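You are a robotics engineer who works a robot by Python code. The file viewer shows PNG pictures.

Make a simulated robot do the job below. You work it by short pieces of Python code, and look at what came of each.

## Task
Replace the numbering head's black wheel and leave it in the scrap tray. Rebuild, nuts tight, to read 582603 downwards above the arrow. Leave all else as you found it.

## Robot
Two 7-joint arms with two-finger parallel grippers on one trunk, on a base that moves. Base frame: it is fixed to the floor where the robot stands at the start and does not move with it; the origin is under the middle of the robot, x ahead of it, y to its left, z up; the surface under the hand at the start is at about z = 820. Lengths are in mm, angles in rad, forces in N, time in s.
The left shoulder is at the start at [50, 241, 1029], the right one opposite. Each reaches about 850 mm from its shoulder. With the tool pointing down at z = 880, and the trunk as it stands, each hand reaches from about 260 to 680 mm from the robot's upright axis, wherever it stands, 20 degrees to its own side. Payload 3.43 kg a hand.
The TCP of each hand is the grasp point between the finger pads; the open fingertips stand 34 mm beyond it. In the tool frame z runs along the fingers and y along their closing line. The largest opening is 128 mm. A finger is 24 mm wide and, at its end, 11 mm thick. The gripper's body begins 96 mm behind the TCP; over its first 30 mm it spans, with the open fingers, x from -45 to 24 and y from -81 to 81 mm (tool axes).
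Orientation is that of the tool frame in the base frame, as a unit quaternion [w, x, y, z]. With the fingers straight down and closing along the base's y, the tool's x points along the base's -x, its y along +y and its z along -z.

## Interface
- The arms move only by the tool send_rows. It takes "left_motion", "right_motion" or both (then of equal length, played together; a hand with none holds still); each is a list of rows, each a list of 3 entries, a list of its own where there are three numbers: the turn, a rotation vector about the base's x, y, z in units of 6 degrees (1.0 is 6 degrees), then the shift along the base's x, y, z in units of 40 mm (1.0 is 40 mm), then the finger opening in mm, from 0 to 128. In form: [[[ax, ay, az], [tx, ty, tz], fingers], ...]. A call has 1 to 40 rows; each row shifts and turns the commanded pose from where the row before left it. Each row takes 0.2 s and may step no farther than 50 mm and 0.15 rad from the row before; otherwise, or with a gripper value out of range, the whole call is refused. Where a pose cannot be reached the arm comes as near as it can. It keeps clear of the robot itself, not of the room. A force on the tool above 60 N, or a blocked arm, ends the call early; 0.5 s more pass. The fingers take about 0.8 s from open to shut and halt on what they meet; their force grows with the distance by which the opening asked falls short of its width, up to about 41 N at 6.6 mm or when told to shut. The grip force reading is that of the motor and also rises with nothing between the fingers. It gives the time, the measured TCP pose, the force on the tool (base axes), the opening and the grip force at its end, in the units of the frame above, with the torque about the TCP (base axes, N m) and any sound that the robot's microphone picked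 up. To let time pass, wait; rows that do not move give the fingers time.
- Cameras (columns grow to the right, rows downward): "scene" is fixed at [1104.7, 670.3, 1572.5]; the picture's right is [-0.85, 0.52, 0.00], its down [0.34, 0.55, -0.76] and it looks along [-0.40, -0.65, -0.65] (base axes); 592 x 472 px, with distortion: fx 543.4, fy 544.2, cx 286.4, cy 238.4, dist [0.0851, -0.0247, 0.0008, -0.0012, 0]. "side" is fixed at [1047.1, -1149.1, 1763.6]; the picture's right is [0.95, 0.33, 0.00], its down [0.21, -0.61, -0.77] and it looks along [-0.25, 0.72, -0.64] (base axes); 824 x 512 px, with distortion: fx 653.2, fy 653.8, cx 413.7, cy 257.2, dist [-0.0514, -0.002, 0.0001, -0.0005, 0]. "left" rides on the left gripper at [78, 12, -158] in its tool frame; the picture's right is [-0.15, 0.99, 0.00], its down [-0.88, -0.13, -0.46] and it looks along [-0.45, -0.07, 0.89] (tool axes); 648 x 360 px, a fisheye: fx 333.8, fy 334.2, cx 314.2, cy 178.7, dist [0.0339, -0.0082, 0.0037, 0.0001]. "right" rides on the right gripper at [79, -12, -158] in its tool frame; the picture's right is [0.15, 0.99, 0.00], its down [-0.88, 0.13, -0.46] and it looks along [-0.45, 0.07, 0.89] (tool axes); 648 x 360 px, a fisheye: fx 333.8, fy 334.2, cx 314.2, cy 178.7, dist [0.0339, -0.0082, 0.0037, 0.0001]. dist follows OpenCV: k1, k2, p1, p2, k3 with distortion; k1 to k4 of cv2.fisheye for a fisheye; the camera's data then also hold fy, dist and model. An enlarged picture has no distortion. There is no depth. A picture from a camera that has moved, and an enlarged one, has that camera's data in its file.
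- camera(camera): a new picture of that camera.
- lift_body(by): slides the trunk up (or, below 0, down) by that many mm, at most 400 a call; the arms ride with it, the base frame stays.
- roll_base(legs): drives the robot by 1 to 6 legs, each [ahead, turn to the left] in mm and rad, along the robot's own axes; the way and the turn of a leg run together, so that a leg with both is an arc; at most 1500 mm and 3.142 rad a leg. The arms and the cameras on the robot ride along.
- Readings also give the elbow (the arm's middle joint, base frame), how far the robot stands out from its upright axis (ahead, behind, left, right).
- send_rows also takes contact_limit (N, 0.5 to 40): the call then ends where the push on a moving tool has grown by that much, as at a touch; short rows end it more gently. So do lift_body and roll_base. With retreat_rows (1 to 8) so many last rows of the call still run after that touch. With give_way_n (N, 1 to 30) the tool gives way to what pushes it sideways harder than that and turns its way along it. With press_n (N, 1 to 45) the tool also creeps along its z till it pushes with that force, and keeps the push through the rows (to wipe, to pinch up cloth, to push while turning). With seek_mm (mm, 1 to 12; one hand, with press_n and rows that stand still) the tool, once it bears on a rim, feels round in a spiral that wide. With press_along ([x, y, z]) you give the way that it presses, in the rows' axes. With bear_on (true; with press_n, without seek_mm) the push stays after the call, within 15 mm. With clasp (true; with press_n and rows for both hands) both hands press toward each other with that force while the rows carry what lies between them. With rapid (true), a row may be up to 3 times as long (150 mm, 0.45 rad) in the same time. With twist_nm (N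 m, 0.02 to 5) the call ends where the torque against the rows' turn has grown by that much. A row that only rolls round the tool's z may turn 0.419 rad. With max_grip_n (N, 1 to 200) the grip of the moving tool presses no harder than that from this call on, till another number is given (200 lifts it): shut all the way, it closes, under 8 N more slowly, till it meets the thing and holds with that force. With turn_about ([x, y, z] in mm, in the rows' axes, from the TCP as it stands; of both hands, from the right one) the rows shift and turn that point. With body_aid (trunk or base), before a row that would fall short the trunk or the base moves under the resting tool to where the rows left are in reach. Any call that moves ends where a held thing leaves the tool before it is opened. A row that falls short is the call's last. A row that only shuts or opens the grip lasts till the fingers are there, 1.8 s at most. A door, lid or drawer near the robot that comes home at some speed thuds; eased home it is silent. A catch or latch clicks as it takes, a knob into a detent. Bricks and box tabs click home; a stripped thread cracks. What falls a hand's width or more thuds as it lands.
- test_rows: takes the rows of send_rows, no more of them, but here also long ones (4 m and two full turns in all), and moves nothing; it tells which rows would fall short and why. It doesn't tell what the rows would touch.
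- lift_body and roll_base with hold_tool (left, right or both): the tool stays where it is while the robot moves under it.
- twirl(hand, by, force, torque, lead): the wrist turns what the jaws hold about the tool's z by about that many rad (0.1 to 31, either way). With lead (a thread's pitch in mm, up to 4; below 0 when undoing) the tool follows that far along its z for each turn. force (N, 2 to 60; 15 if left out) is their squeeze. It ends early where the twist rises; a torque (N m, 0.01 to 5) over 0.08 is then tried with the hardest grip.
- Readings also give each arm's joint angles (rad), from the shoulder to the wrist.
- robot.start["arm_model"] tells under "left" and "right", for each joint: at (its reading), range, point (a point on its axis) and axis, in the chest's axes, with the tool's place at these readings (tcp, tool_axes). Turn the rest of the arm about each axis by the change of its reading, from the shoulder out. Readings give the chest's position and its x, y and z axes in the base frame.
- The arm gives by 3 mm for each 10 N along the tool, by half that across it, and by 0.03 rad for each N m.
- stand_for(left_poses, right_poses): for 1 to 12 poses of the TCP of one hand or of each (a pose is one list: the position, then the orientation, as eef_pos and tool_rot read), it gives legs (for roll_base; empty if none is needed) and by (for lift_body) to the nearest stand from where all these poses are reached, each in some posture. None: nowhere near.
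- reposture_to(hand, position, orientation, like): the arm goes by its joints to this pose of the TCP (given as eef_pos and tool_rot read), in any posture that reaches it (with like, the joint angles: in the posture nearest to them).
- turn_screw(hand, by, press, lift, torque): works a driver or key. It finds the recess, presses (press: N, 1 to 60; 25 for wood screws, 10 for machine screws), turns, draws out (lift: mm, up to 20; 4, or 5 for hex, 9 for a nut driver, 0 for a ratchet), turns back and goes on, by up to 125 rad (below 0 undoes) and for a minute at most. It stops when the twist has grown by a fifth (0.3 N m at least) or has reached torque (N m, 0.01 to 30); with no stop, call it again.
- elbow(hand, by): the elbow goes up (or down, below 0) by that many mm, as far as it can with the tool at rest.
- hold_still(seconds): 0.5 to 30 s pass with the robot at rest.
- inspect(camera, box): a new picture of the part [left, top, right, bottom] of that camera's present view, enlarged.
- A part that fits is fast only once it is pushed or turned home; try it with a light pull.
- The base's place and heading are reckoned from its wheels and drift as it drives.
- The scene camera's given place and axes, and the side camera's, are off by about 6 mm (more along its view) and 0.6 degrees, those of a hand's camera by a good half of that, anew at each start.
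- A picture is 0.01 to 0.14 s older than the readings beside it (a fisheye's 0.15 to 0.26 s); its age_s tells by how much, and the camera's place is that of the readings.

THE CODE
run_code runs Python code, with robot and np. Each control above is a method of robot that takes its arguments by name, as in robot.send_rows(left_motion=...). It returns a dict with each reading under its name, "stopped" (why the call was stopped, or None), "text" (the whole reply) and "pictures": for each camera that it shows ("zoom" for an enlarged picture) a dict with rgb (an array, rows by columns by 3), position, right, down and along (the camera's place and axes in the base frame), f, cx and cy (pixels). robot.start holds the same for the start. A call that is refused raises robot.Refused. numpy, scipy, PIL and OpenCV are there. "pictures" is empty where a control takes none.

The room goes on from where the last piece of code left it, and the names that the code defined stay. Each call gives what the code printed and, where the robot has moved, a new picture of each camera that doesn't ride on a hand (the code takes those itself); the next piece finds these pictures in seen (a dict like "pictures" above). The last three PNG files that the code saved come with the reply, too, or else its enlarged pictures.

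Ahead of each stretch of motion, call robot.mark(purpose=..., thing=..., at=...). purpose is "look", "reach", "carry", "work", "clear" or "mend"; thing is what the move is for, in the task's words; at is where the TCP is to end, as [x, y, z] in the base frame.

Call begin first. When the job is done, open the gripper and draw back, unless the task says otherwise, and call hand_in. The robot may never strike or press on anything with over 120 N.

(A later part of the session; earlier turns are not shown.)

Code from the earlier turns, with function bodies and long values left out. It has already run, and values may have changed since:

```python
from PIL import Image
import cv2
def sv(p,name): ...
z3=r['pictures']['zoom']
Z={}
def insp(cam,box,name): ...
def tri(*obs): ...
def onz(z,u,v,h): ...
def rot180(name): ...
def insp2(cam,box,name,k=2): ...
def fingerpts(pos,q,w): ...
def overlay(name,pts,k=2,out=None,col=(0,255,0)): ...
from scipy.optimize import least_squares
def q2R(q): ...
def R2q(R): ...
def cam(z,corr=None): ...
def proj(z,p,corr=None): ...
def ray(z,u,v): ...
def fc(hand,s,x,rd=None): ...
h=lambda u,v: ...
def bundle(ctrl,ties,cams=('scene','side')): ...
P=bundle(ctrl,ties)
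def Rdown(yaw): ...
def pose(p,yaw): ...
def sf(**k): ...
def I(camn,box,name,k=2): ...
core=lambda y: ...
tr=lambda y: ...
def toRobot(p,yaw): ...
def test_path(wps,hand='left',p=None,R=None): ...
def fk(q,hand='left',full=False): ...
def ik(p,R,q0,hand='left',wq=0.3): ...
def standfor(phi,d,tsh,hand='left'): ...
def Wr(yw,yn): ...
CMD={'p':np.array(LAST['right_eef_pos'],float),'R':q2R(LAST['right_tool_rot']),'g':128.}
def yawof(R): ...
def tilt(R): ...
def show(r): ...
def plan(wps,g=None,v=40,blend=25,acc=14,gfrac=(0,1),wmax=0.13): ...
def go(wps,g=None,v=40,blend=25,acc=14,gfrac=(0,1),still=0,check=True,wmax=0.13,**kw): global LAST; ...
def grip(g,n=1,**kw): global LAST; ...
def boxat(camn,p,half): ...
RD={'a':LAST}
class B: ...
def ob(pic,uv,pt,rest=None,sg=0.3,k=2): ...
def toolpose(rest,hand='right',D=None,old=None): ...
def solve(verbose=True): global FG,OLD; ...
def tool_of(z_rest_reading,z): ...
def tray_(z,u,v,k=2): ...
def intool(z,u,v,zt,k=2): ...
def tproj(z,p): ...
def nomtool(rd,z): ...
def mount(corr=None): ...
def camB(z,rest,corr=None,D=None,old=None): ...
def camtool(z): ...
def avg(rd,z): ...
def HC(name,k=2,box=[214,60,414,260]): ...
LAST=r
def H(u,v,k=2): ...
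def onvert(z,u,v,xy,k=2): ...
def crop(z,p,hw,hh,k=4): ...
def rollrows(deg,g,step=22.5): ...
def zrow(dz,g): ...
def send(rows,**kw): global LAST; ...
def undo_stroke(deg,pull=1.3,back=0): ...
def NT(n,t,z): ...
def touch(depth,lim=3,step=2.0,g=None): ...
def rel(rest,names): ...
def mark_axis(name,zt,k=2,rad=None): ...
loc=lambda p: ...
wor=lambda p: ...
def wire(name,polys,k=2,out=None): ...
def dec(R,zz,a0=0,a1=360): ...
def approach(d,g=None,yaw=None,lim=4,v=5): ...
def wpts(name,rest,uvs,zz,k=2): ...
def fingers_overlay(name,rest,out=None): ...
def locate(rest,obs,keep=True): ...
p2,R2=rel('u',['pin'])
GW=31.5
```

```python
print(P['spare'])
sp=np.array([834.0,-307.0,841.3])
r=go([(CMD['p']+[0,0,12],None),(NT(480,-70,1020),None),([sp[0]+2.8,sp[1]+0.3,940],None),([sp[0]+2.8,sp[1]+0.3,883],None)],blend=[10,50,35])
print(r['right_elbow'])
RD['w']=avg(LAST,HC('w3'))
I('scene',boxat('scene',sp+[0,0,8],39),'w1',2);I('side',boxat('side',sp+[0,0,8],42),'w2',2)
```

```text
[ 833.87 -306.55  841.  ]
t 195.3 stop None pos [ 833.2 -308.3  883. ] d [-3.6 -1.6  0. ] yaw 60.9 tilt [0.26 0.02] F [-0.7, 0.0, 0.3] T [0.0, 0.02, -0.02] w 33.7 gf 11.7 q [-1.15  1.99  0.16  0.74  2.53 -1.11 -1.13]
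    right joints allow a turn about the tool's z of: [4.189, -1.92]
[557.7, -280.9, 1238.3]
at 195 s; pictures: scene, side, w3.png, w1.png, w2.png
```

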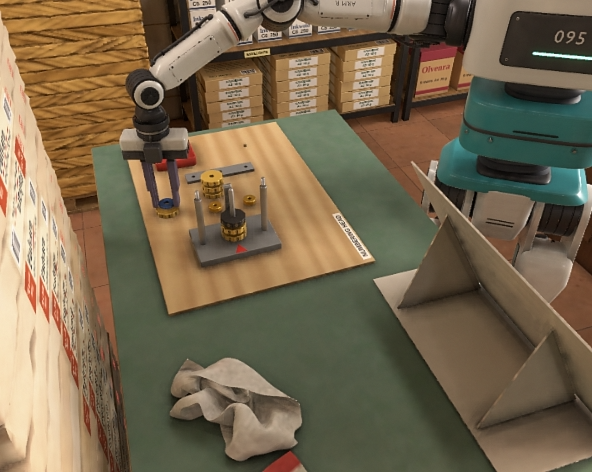

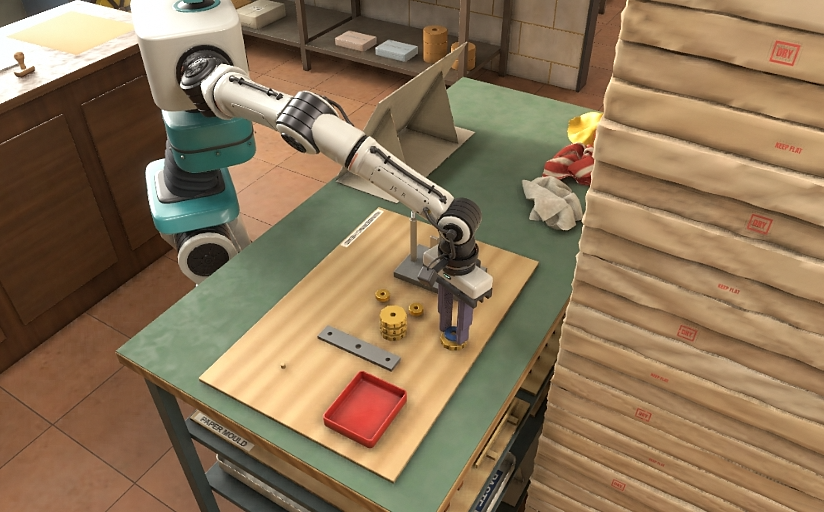

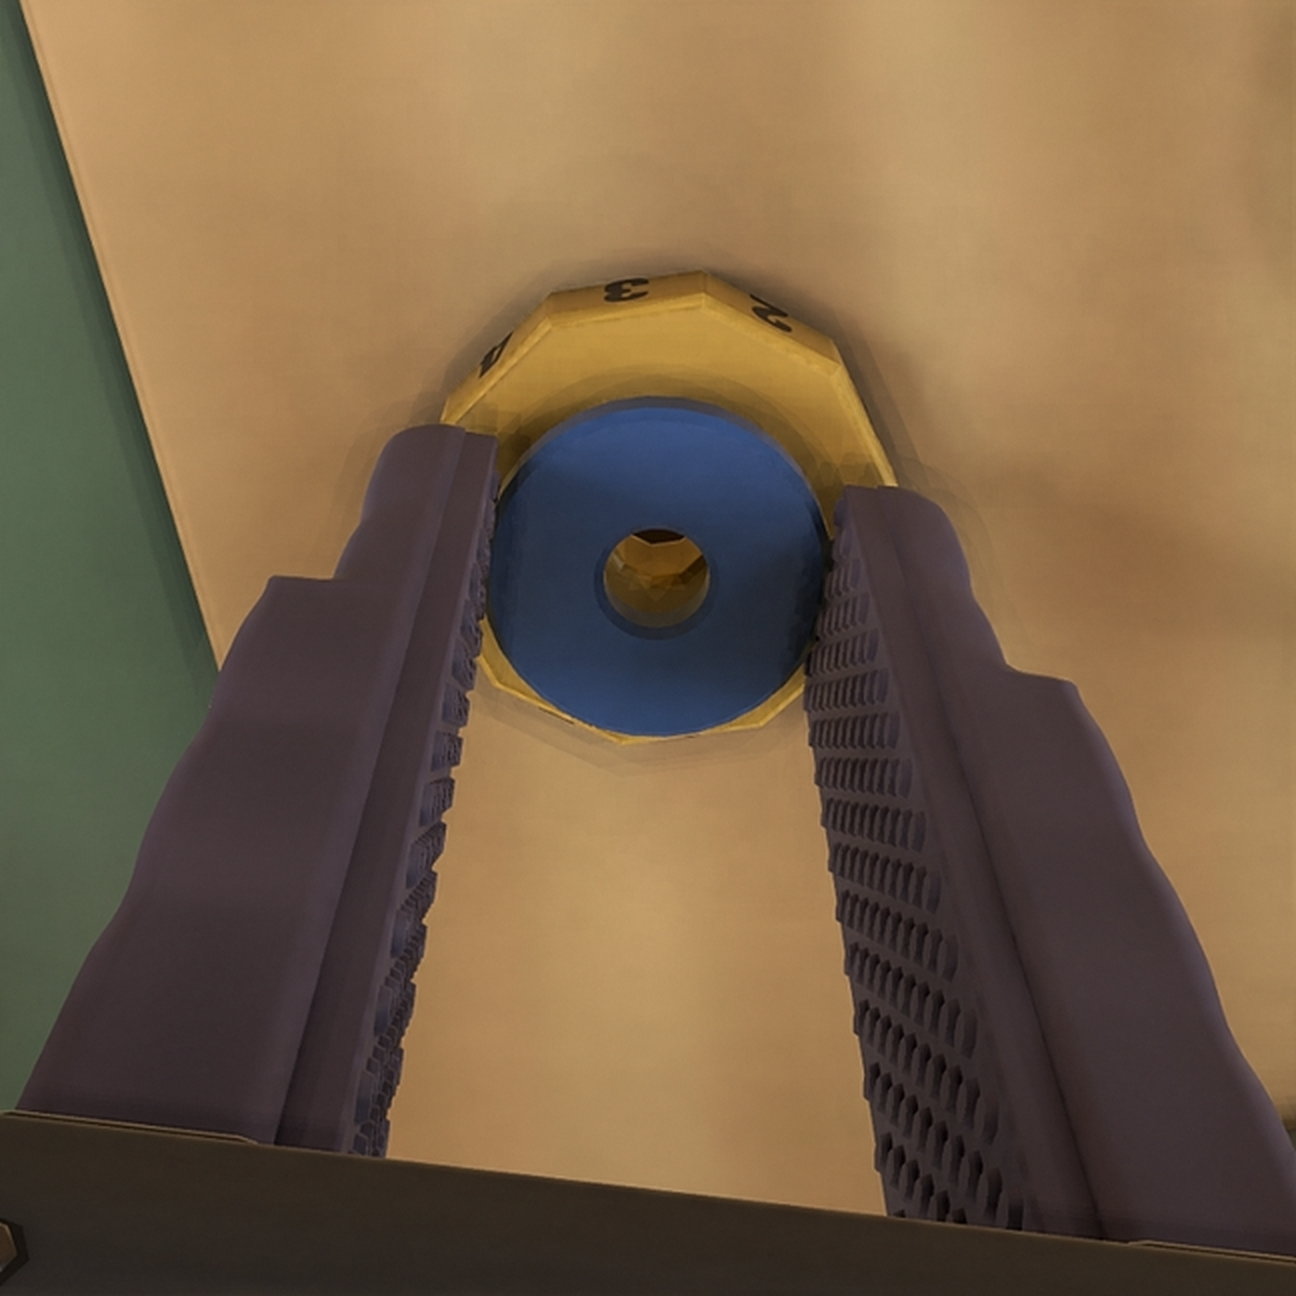

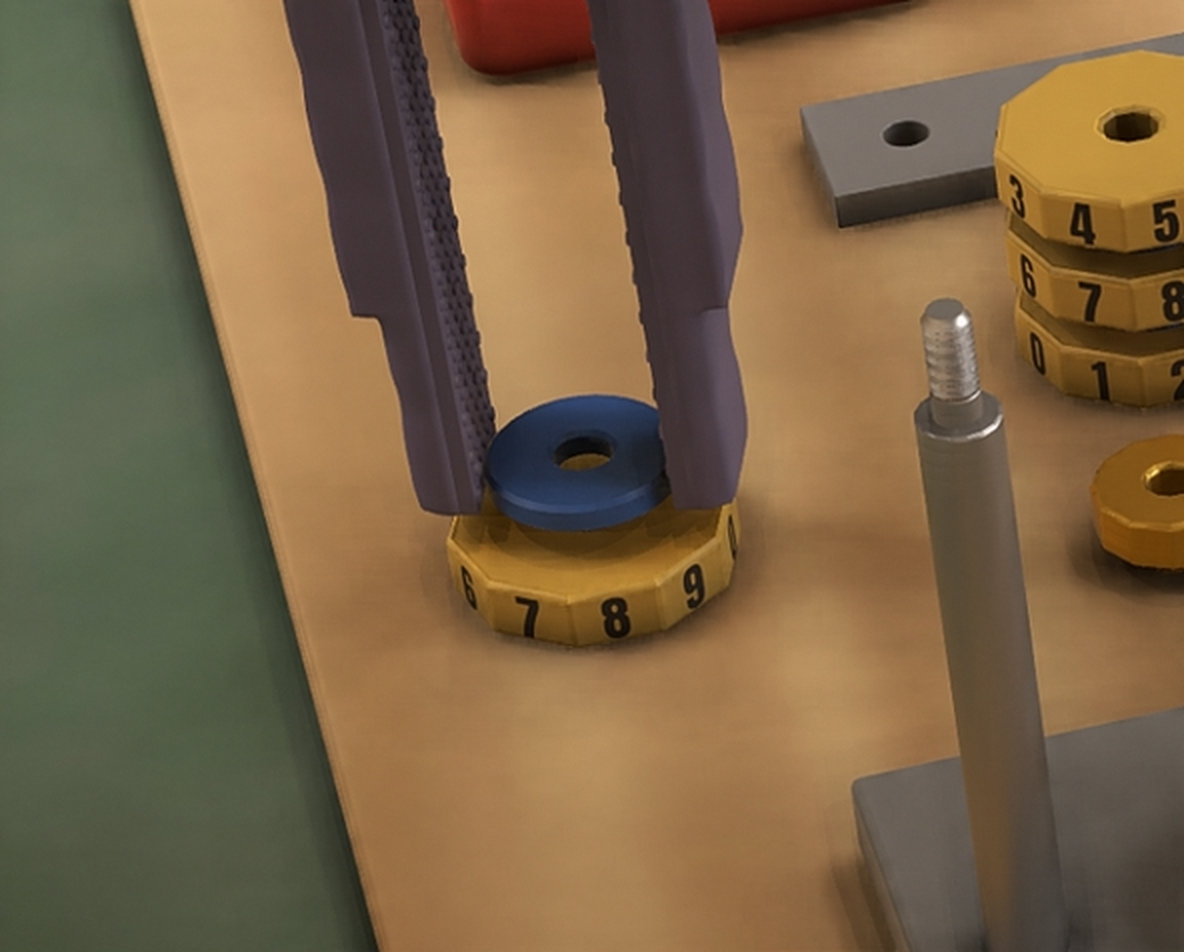

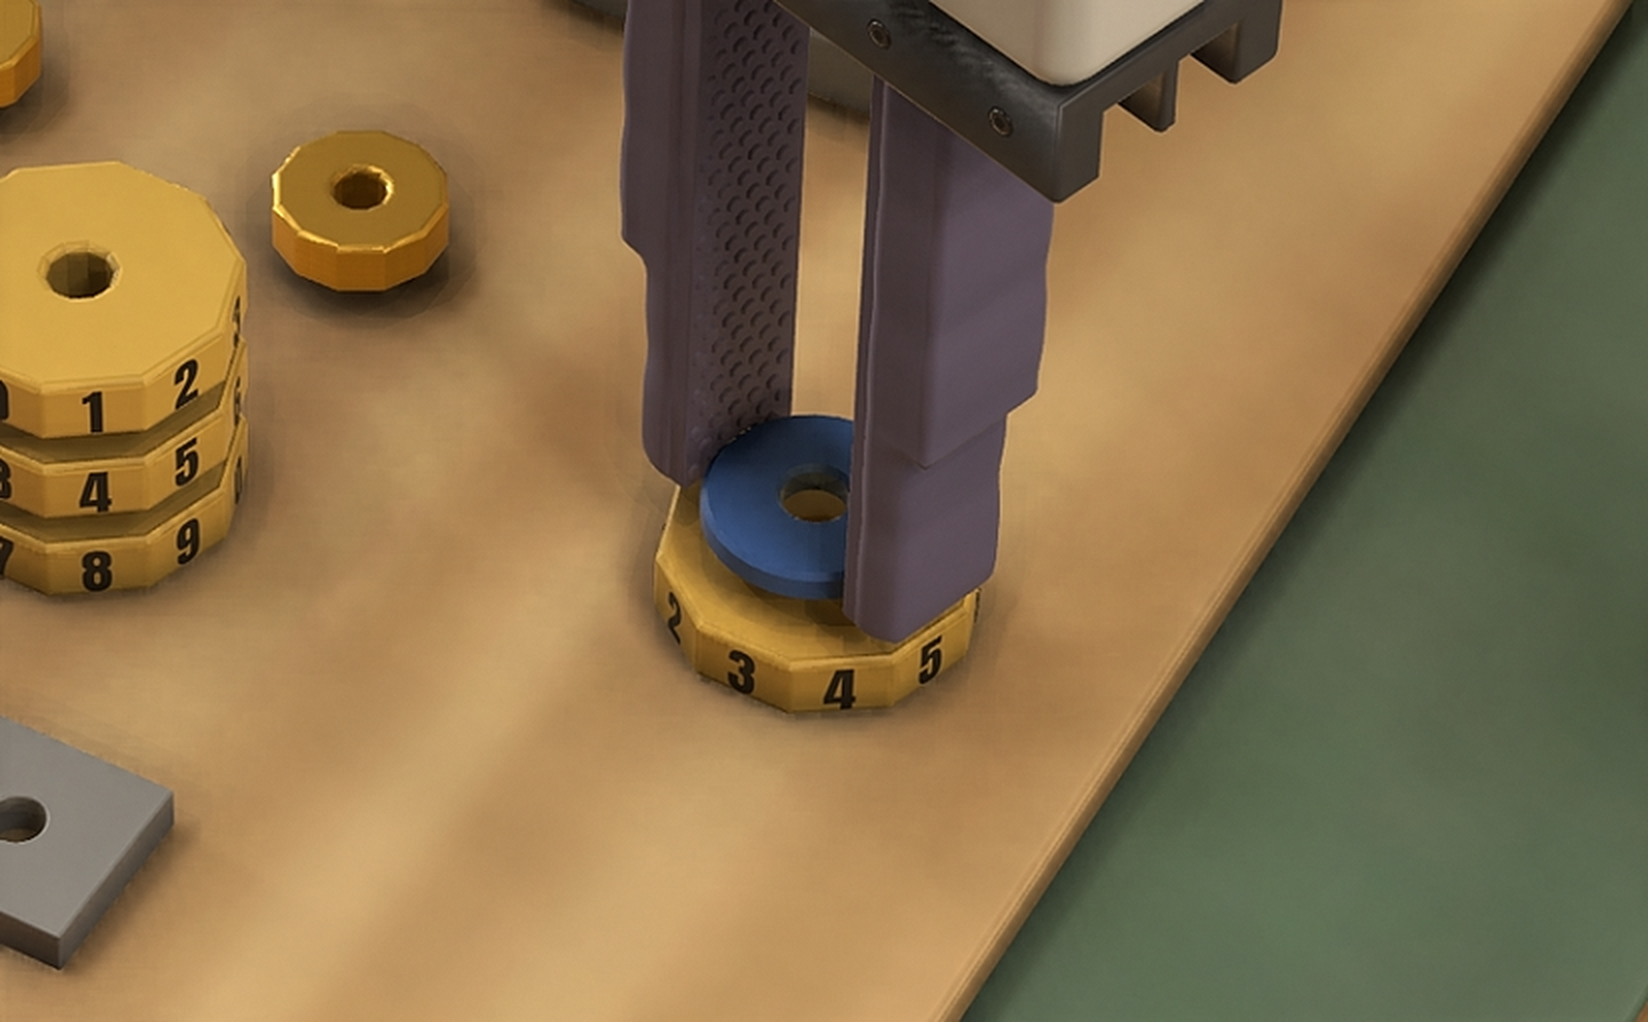

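```python
def fitdec(name,uvs,zt,k=2,n=10,R=None,free=False):
    z=Z[name]
    def f(x):
        V=np.array([intool(z,u,v,x[4] if free else zt,k) for u,v in uvs])[:,:2]-x[:2]
        a=np.arctan2(V[:,1],V[:,0]);kk=np.round((a-x[2])/(2*np.pi/n));b=x[2]+kk*2*np.pi/n
        return np.concatenate([(V-(R or x[3])*np.stack([np.cos(b),np.sin(b)],1)).ravel(),[1e-3*(x[3]-26),1e-3*(x[4]-zt)]])
    V=np.array([intool(z,u,v,zt,k) for u,v in uvs])[:,:2];A=np.c_[2*V,np.ones(len(V))];c=np.linalg.lstsq(A,(V**2).sum(1),rcond=None)[0][:2]
    s=least_squares(f,[*c,np.arctan2(*(V[0]-c)[::-1]),np.linalg.norm(V[0]-c),zt]);x=s.x
    print('centre',x[:2],'vertex angle',(np.degrees(x[2])+180/n)%(360/n)-180/n,'R',x[3],'z',x[4],'rms',np.sqrt(np.mean(s.fun**2)));return x
wc=tri((Z['w1'],*H(583,451)),(Z['w2'],*H(813,492)));print('washer top',wc,RD['w']['right_eef_pos'])
print('spare',tri((Z['f1'],*H(243,773)),(z3,403,228)))
zt=RD['w']['right_eef_pos'][2]-840.6
xw=fitdec('w3',[(548,319),(707,296),(838,362),(765,727),(622,744),(494,687)],zt)
wt=intool(Z['w3'],657.5,581.5,RD['w']['right_eef_pos'][2]-wc[0][2]);print('washer in tool',wt)
dd=CMD['R']@np.array([xw[0]-wt[0],xw[1]-wt[1],0]);print(dd)
```

```text
washer top (array([ 832.74, -307.89,  853.68]), [0.31, 0.31]) [np.float64(833.9702033747589), np.float64(-308.0962484821975), np.float64(882.6909326887993)]
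spare (array([ 833.88, -306.64,  841.1 ]), [0.01, 0.01])
centre [0.72 0.52] vertex angle 1.125752594885519 R 25.84457558481265 z 42.090932688799285 rms 0.18440475698585093
washer in tool [ 0.13  0.14 29.01]
[-0.62 -0.33  0.  ]
at 195 s; pictures: none, as the robot has not moved
```

```python
def circ(c,r,n=72,a0=0):
    a=np.radians(a0)+np.linspace(0,2*np.pi,n+1);return np.array(c)+np.stack([r*np.cos(a),r*np.sin(a),0*a],1)
def ov(name,polys,centre,half,k=6,rest=None):
    z=Z[name]
    if z['cam']=='right':
        o,Rc=camB(z,rest);pj=lambda p:(lambda q:np.stack([z['cx']+z['f']*q[...,0]/q[...,2],z['cy']+z['f']*q[...,1]/q[...,2]],-1))((np.asarray(p)-o)@Rc)
    else: pj=lambda p:proj(z,p)
    c=pj(centre);M=np.array([[1/k,0,c[0]-half],[0,1/k,c[1]-half]]);n=int(2*half*k)
    im=cv2.warpAffine(z['rgb'],M,(n,n),flags=cv2.INTER_CUBIC|cv2.WARP_INVERSE_MAP)
    for pl in polys:
        q=(pj(pl)-c+half)*k;cv2.polylines(im,[(q*16).astype(np.int32)],False,(0,255,0),1,cv2.LINE_AA,4)
    return im
P['spare']=np.array([833.88,-306.64,841.1])
locate('w',[('w1',(479,515),(-1,-1)),('w1',(675,507),(1,-1)),('w2',(683,487),(1,1)),('w2',(843,612),(-1,1))])
p2,R2=rel('w',['spare'])
pl=[circ(P['spare']-[0,0,.7],26,10,-12.3),circ(wc[0],17),circ(wc[0],6.2)]
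Image.fromarray(np.hstack([ov('w1',pl,P['spare']+[0,0,5],90,4),ov('w2',pl,P['spare']+[0,0,5],90,4)])).save('ov1.png')
Image.fromarray(ov('w3',pl,P['spare']+[0,0,5],135,4,'w')).save('ov2.png')
```

```text
res mm [ 0.19 -0.43  0.34  0.11  0.39  0.19  0.23  0.13]
true tool [ 833.13 -307.88  882.88] yaw 60.9 [0.32 0.07] cmd [ 836.8 -306.7  883. ]
spare [ 833.88 -306.64  841.1 ] in tool [-1.27 -0.21 41.79] minus tool [  0.75   1.24 -41.78]
at 195 s; pictures: ov1.png, ov2.png
```

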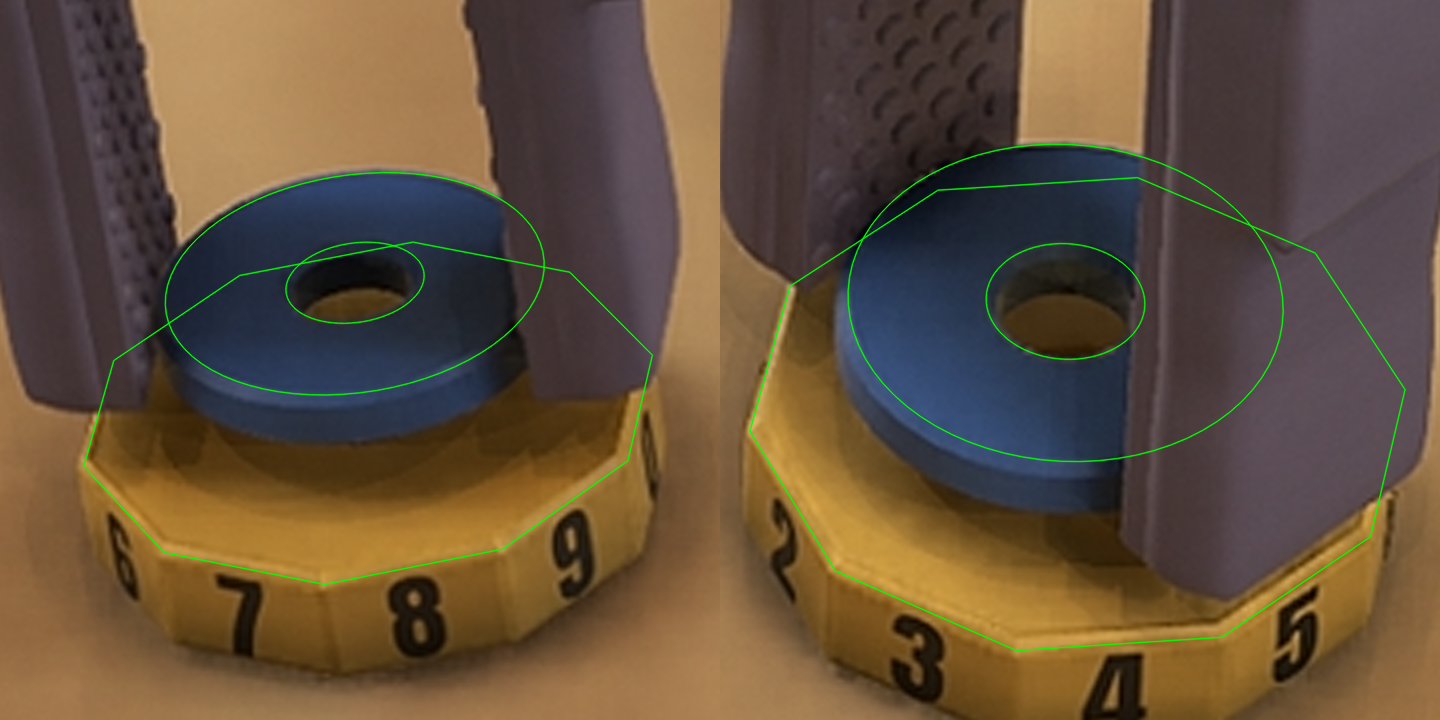

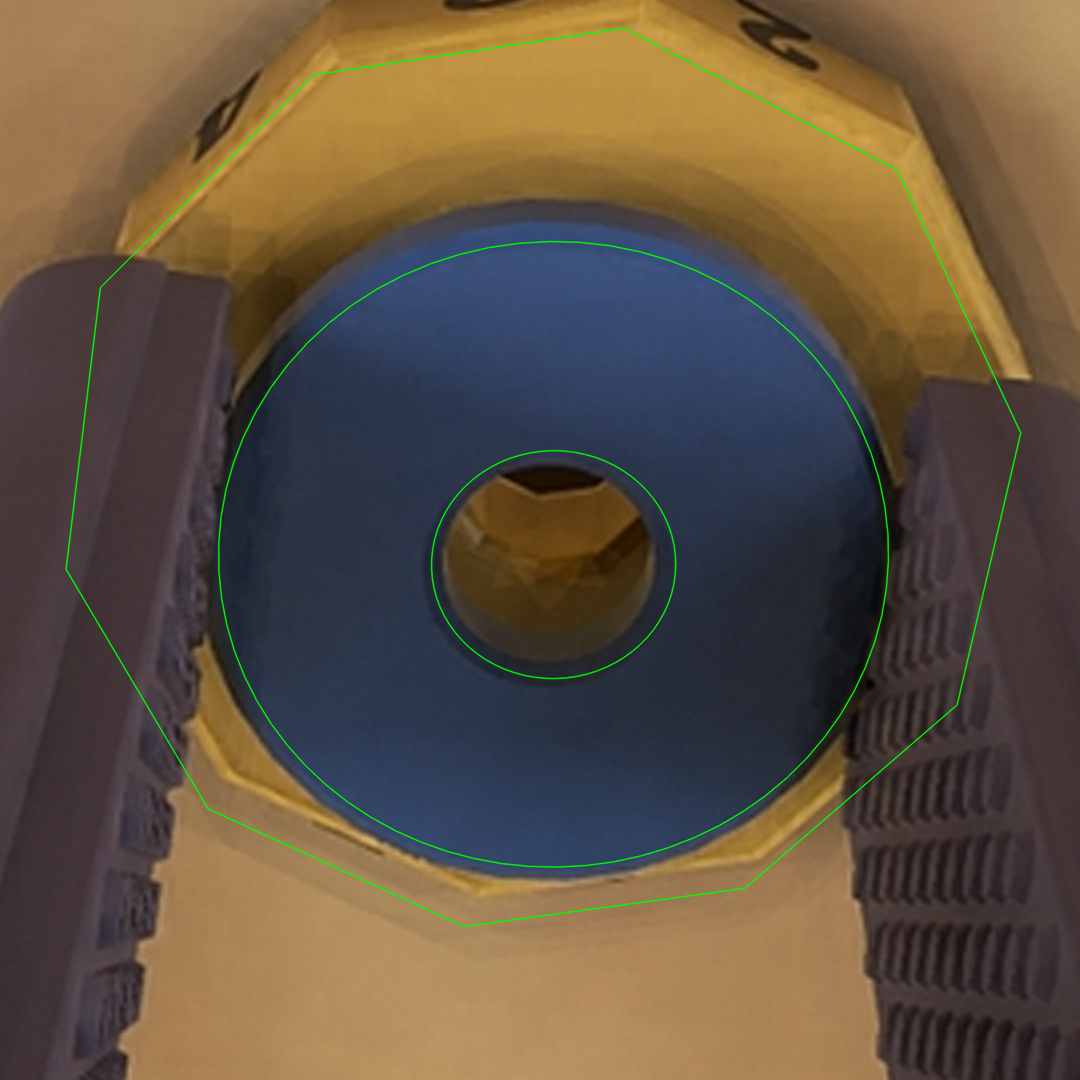

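```python
z=HC('w4');print(Z['w3'].get('age_s'),z.get('age_s'),Z['w3']['position'],z['position'])
Image.fromarray(np.hstack([ov('w3',pl,P['spare']+[0,0,5],135,2.5,'w'),ov('w4',pl,P['spare']+[0,0,5],135,2.5,'w')])).save('ov2.png')
print(np.abs(Z['w3']['rgb'].astype(int)-z['rgb']).mean())
```

```text
0.214 0.214 [ 806.9 -383.8 1039.9] [ 806.9 -383.8 1039.9]
12.328723549509728
at 195 s; pictures: w4.png, ov2.png
```

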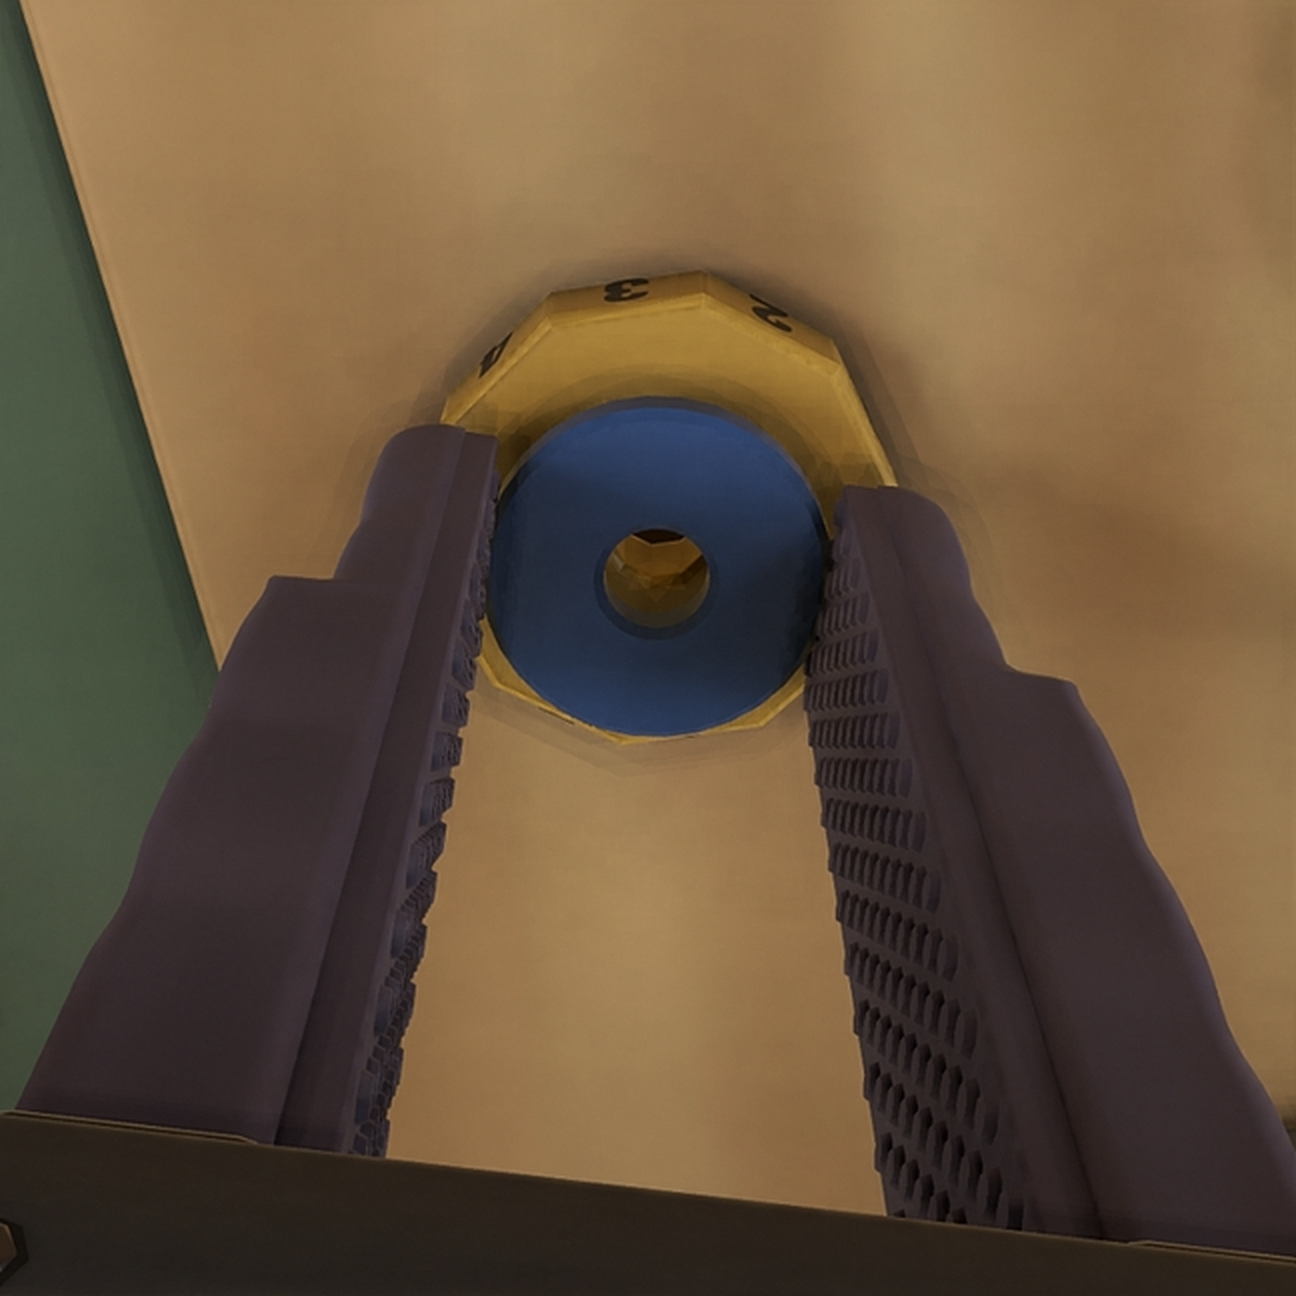

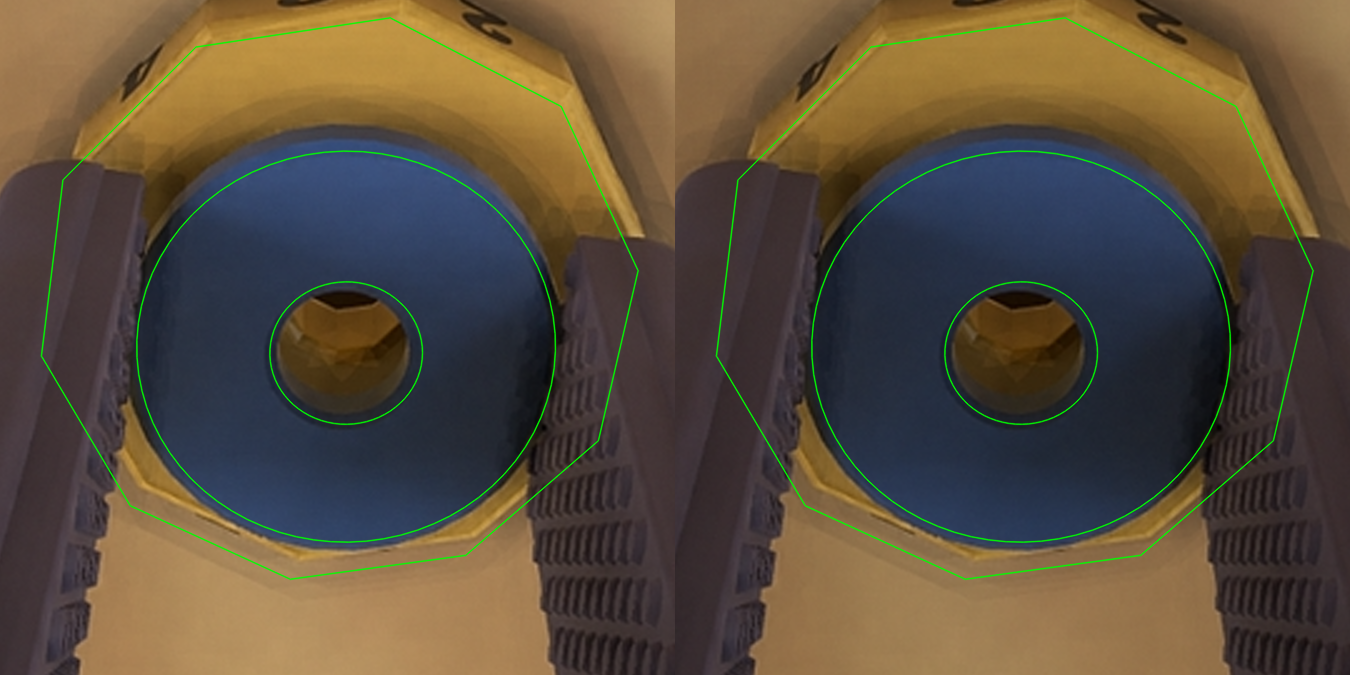

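```python
r=go([(CMD['p']+[0.4,0.4,-5],None)],v=3,acc=2,still=2)
RD['x']=avg(LAST,HC('x3'))
I('scene',boxat('scene',sp+[0,0,8],39),'x1',2);I('side',boxat('side',sp+[0,0,8],42),'x2',2)
```

```text
t 196.5 stop None pos [ 832.6 -306.9  879.1] d [-4.6 -0.6  1.1] yaw 60.9 tilt [0.26 0.02] F [-1.1, -0.5, -1.0] T [-0.02, 0.03, -0.02] w 33.7 gf 12.0 q [-1.16  2.04  0.04  0.74  2.68 -1.08 -1.18]
    right_mean force: [0.24, 0.18, 0.07] | right joints allow a turn about the tool's z of: [4.189, -1.745]
at 196 s; pictures: scene, side, x3.png, x1.png, x2.png
```

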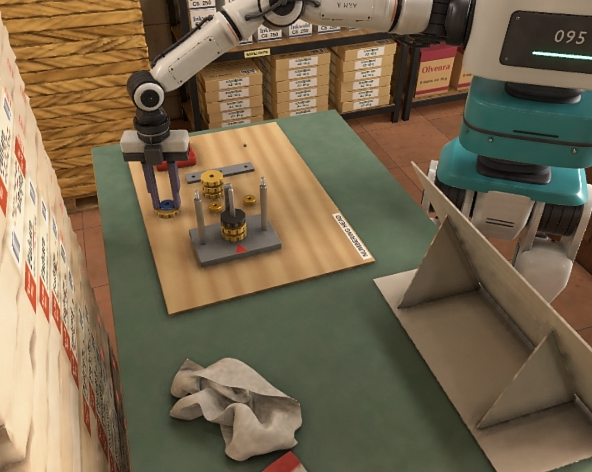

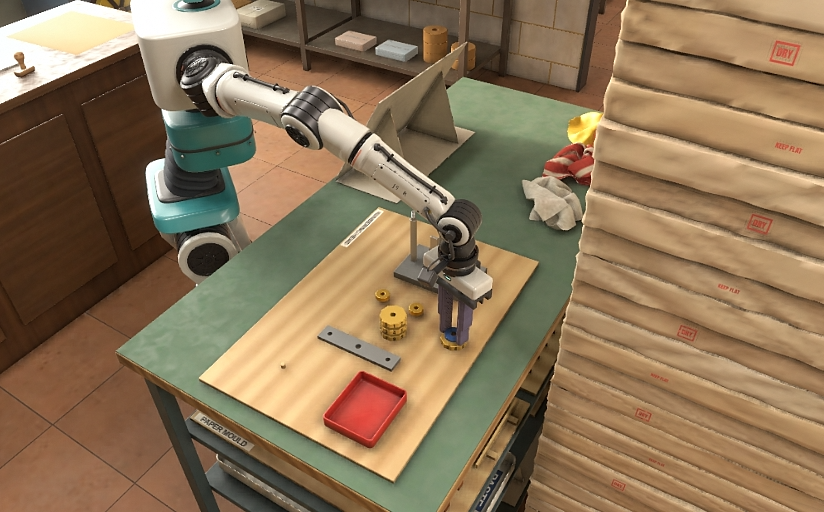

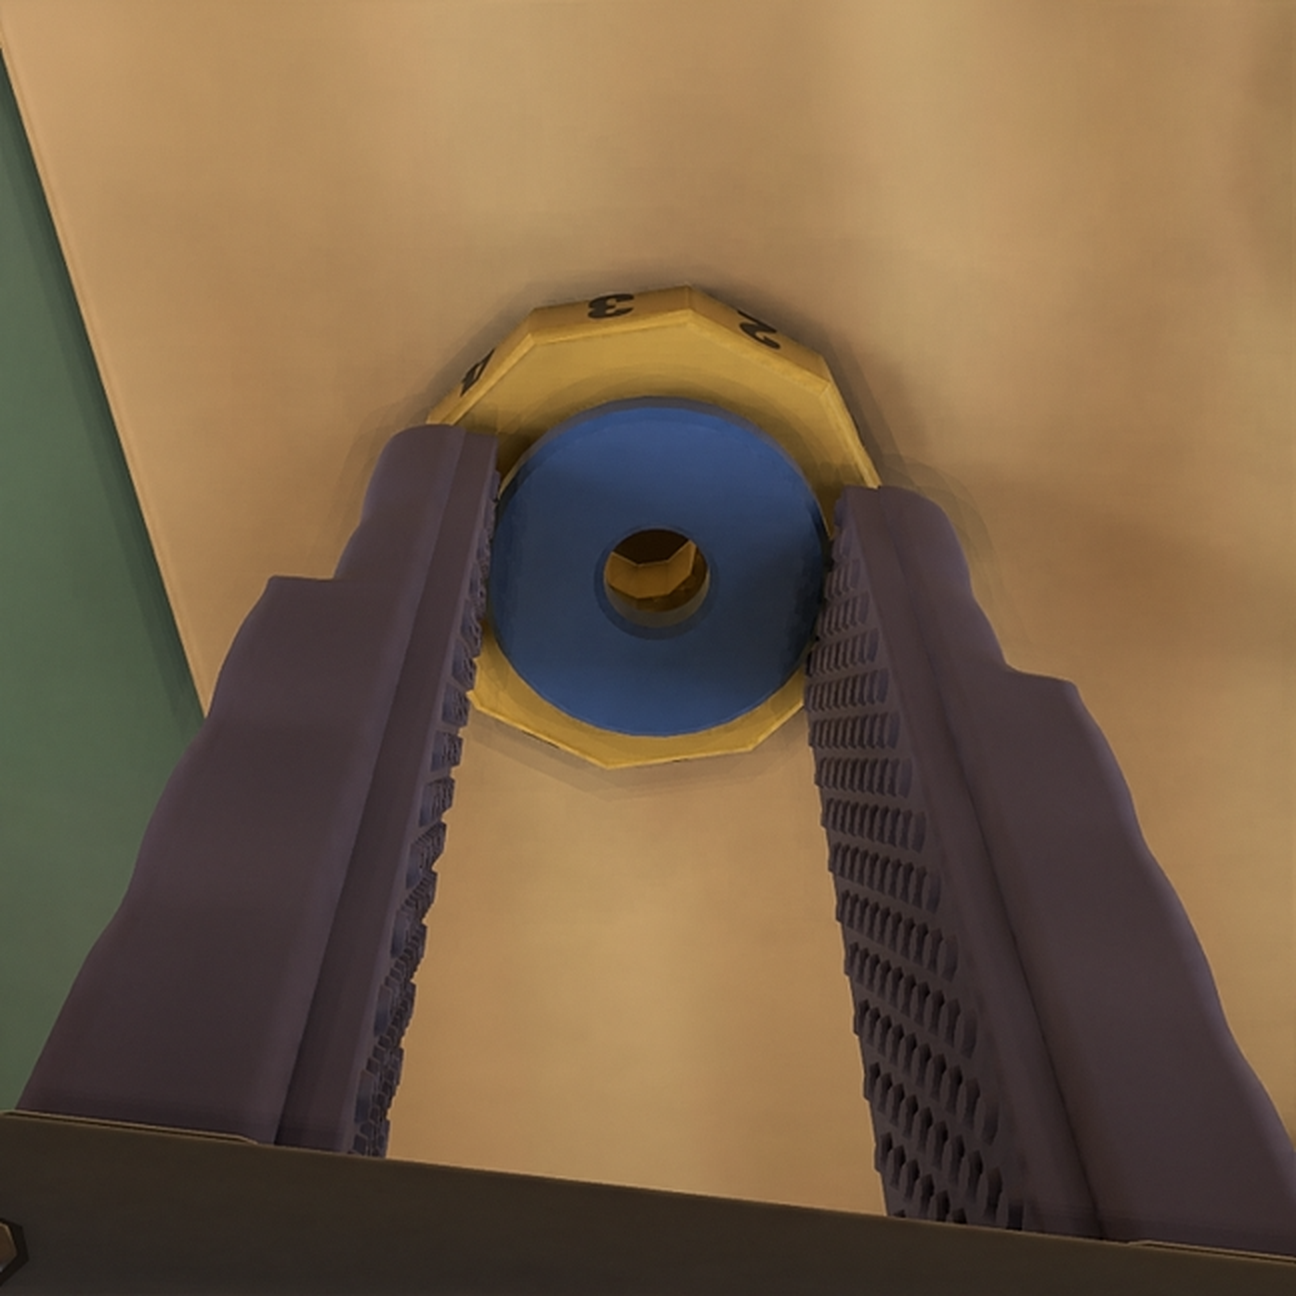

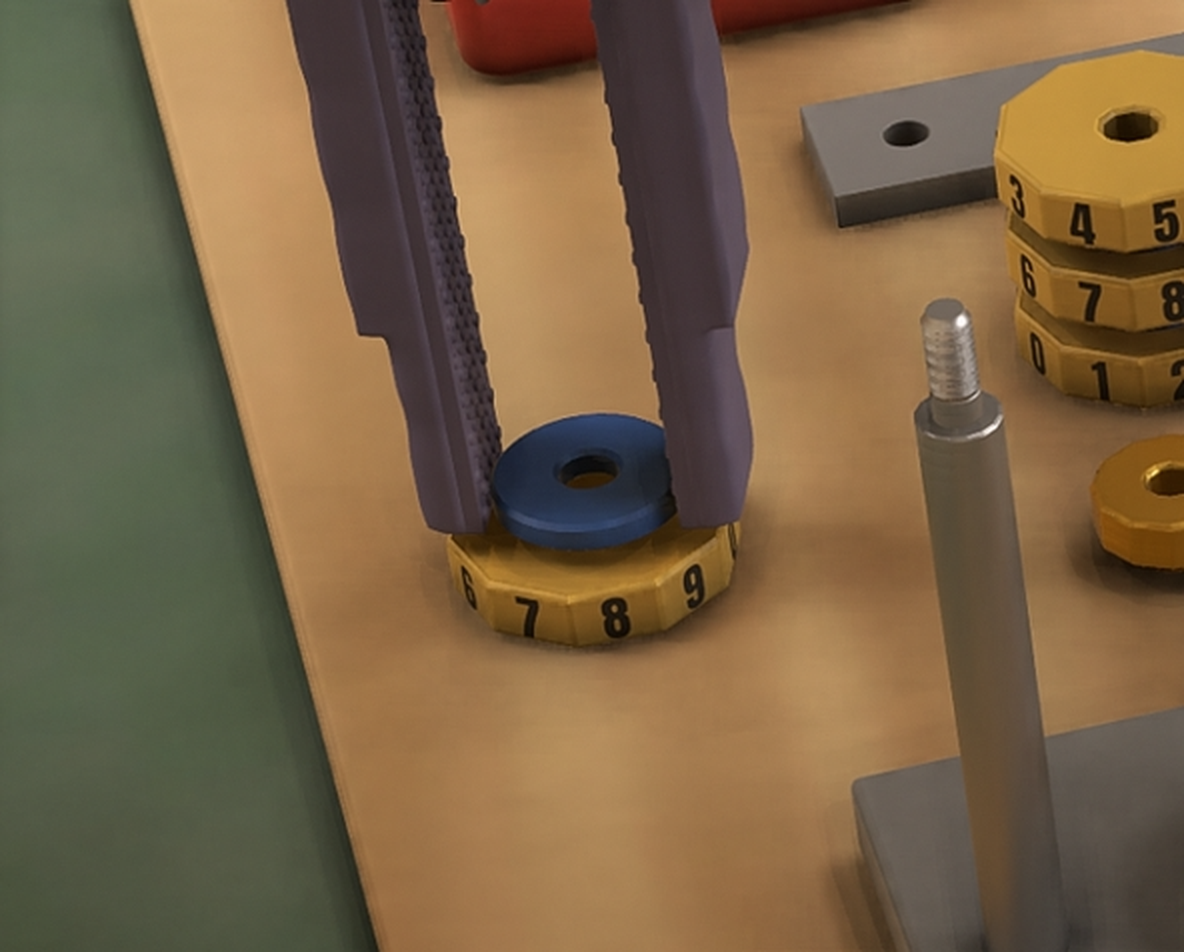

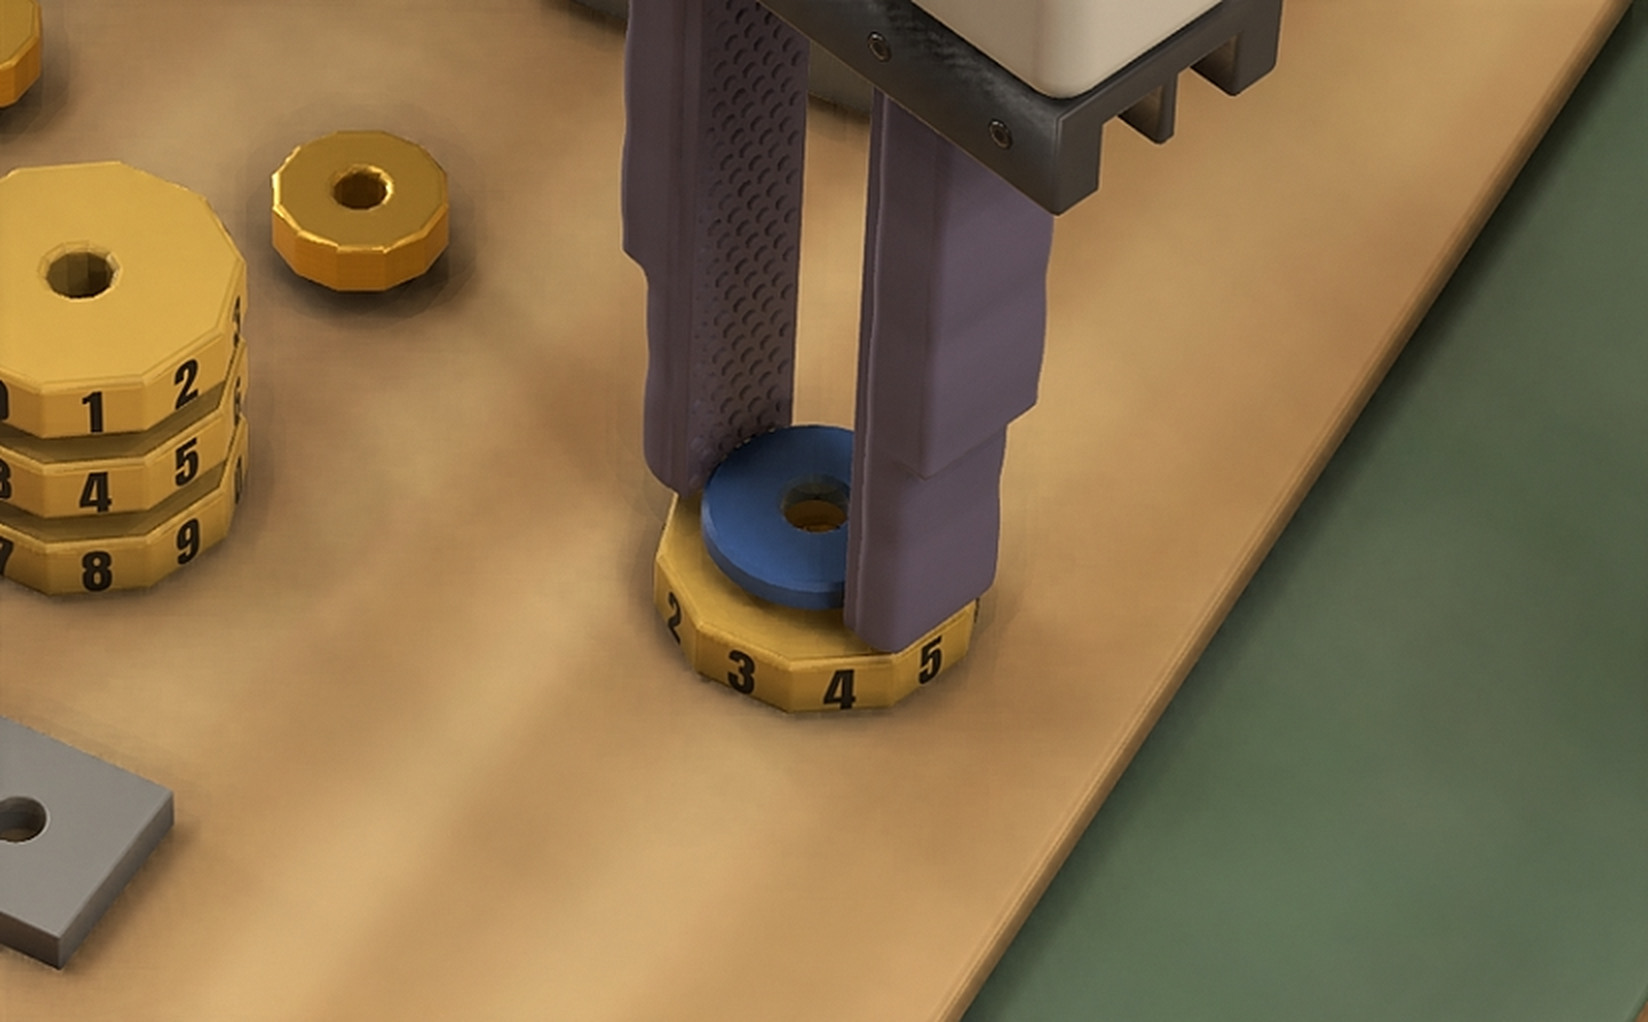

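```python
wc=tri((Z['x1'],*H(589,470)),(Z['x2'],*H(815,503)));print('washer top',wc,RD['x']['right_eef_pos'],'fixed:',P['spare']-wc[0])
xw=fitdec('x3',[(531,335),(691,311),(826,378),(751,751),(607,768),(474,709)],29+wc[0][2]-840.5)
dd=CMD['R']@np.array([xw[0]-wt[0],xw[1]-wt[1],0]);print('hand:',dd)
t=robot.test_rows(right_motion=zrow(-5,GW));print(t['text'])
```

```text
washer top (array([ 832.73, -306.69,  850.07]), [0.18, 0.18]) [np.float64(832.1566707529894), np.float64(-306.97777254755306), np.float64(879.0229843417628)] fixed: [ 1.15  0.05 -8.97]
centre [-0.45 -1.02] vertex angle 1.2410257847955606 R 26.118039002732797 z 38.56901837270391 rms 0.19457328518751588
hand: [ 1.29 -0.05  0.  ]
right hand would fall short: row 1 (row 1: joint 1 at its end (1 is at the shoulder); short by 6.0 mm and 0.0 rad; another posture of the arm reaches the last pose; with body_aid the robot looks for a place from which the rows are in reach)
at 196 s; pictures: scene, side
```

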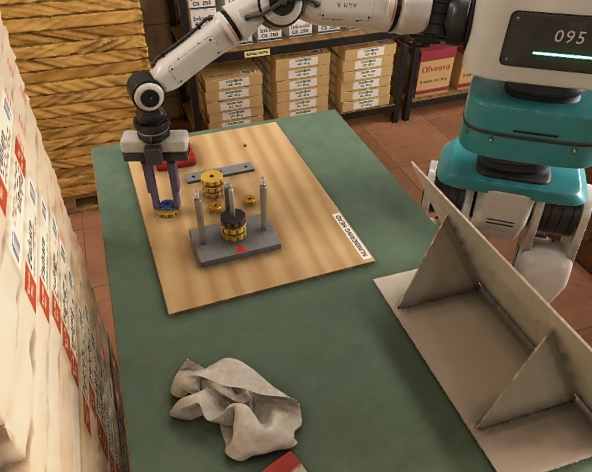

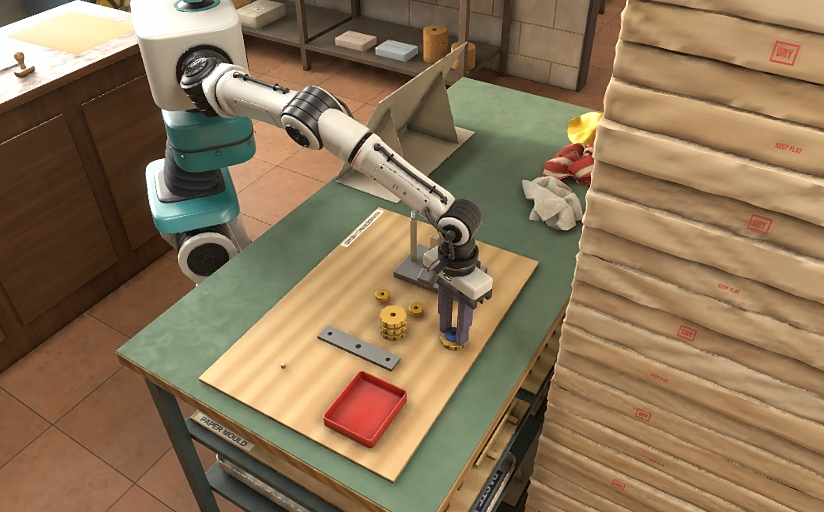

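```python
CA=np.array(LAST['chest axes']).T;CP=np.array(LAST['chest position']);print(CP,LAST['trunk travel left (down, up)'])
def bestj1(p,dz):
    w=CA.T@(np.array(p)+[0,0,236]-(CP+[0,0,dz]))-np.array([50,-241.2,0]);D=np.linalg.norm(w);u=w/D
    L1,L2=310.6,300.7;a=(L1**2-L2**2+D**2)/(2*D);rr=np.sqrt(max(L1**2-a*a,0));e1=np.cross(u,[0,0,1]);e1/=np.linalg.norm(e1);e2=np.cross(e1,u)
    th=np.linspace(-np.pi,np.pi,361);E=a*u+rr*(np.outer(np.cos(th),e2)+np.outer(np.sin(th),e1))
    return D,np.degrees(np.max(-np.arctan2(E[:,0],E[:,2])[E[:,2]>0]))
for dz in(0,-20,-40,-60,-80): print(dz,[np.round(bestj1(p,dz),1) for p in([833,-307,879],[834,-307,865])])
for d in([1.2,0,0],[1.2,0,-1],[1.2,0,-3]):
    print(d,robot.test_rows(right_motion=[[[0,0,0],[a/40 for a in d],GW]])['text'])
```

```text
[  83.    -0.6 1201.7] [-374.0, 27.0]
0 [array([582.5, -73.3]), array([585.7, -77.8])]
-20 [array([579.8, -67.9]), array([582.6, -72.2])]
-40 [array([577.9, -62.9]), array([580.1, -66.9])]
-60 [array([576.6, -58.4]), array([578.4, -62.1])]
-80 [array([576. , -54.3]), array([577.3, -57.7])]
[1.2, 0, 0] every row is in reach
[1.2, 0, -1] every row is in reach
[1.2, 0, -3] right hand would fall short: row 1 (row 1: joint 1 at its end (1 is at the shoulder); short by 4.0 mm and 0.0 rad; another posture of the arm reaches the last pose; with body_aid the robot looks for a place from which the rows are in reach)
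at 196 s; pictures: scene, side
```

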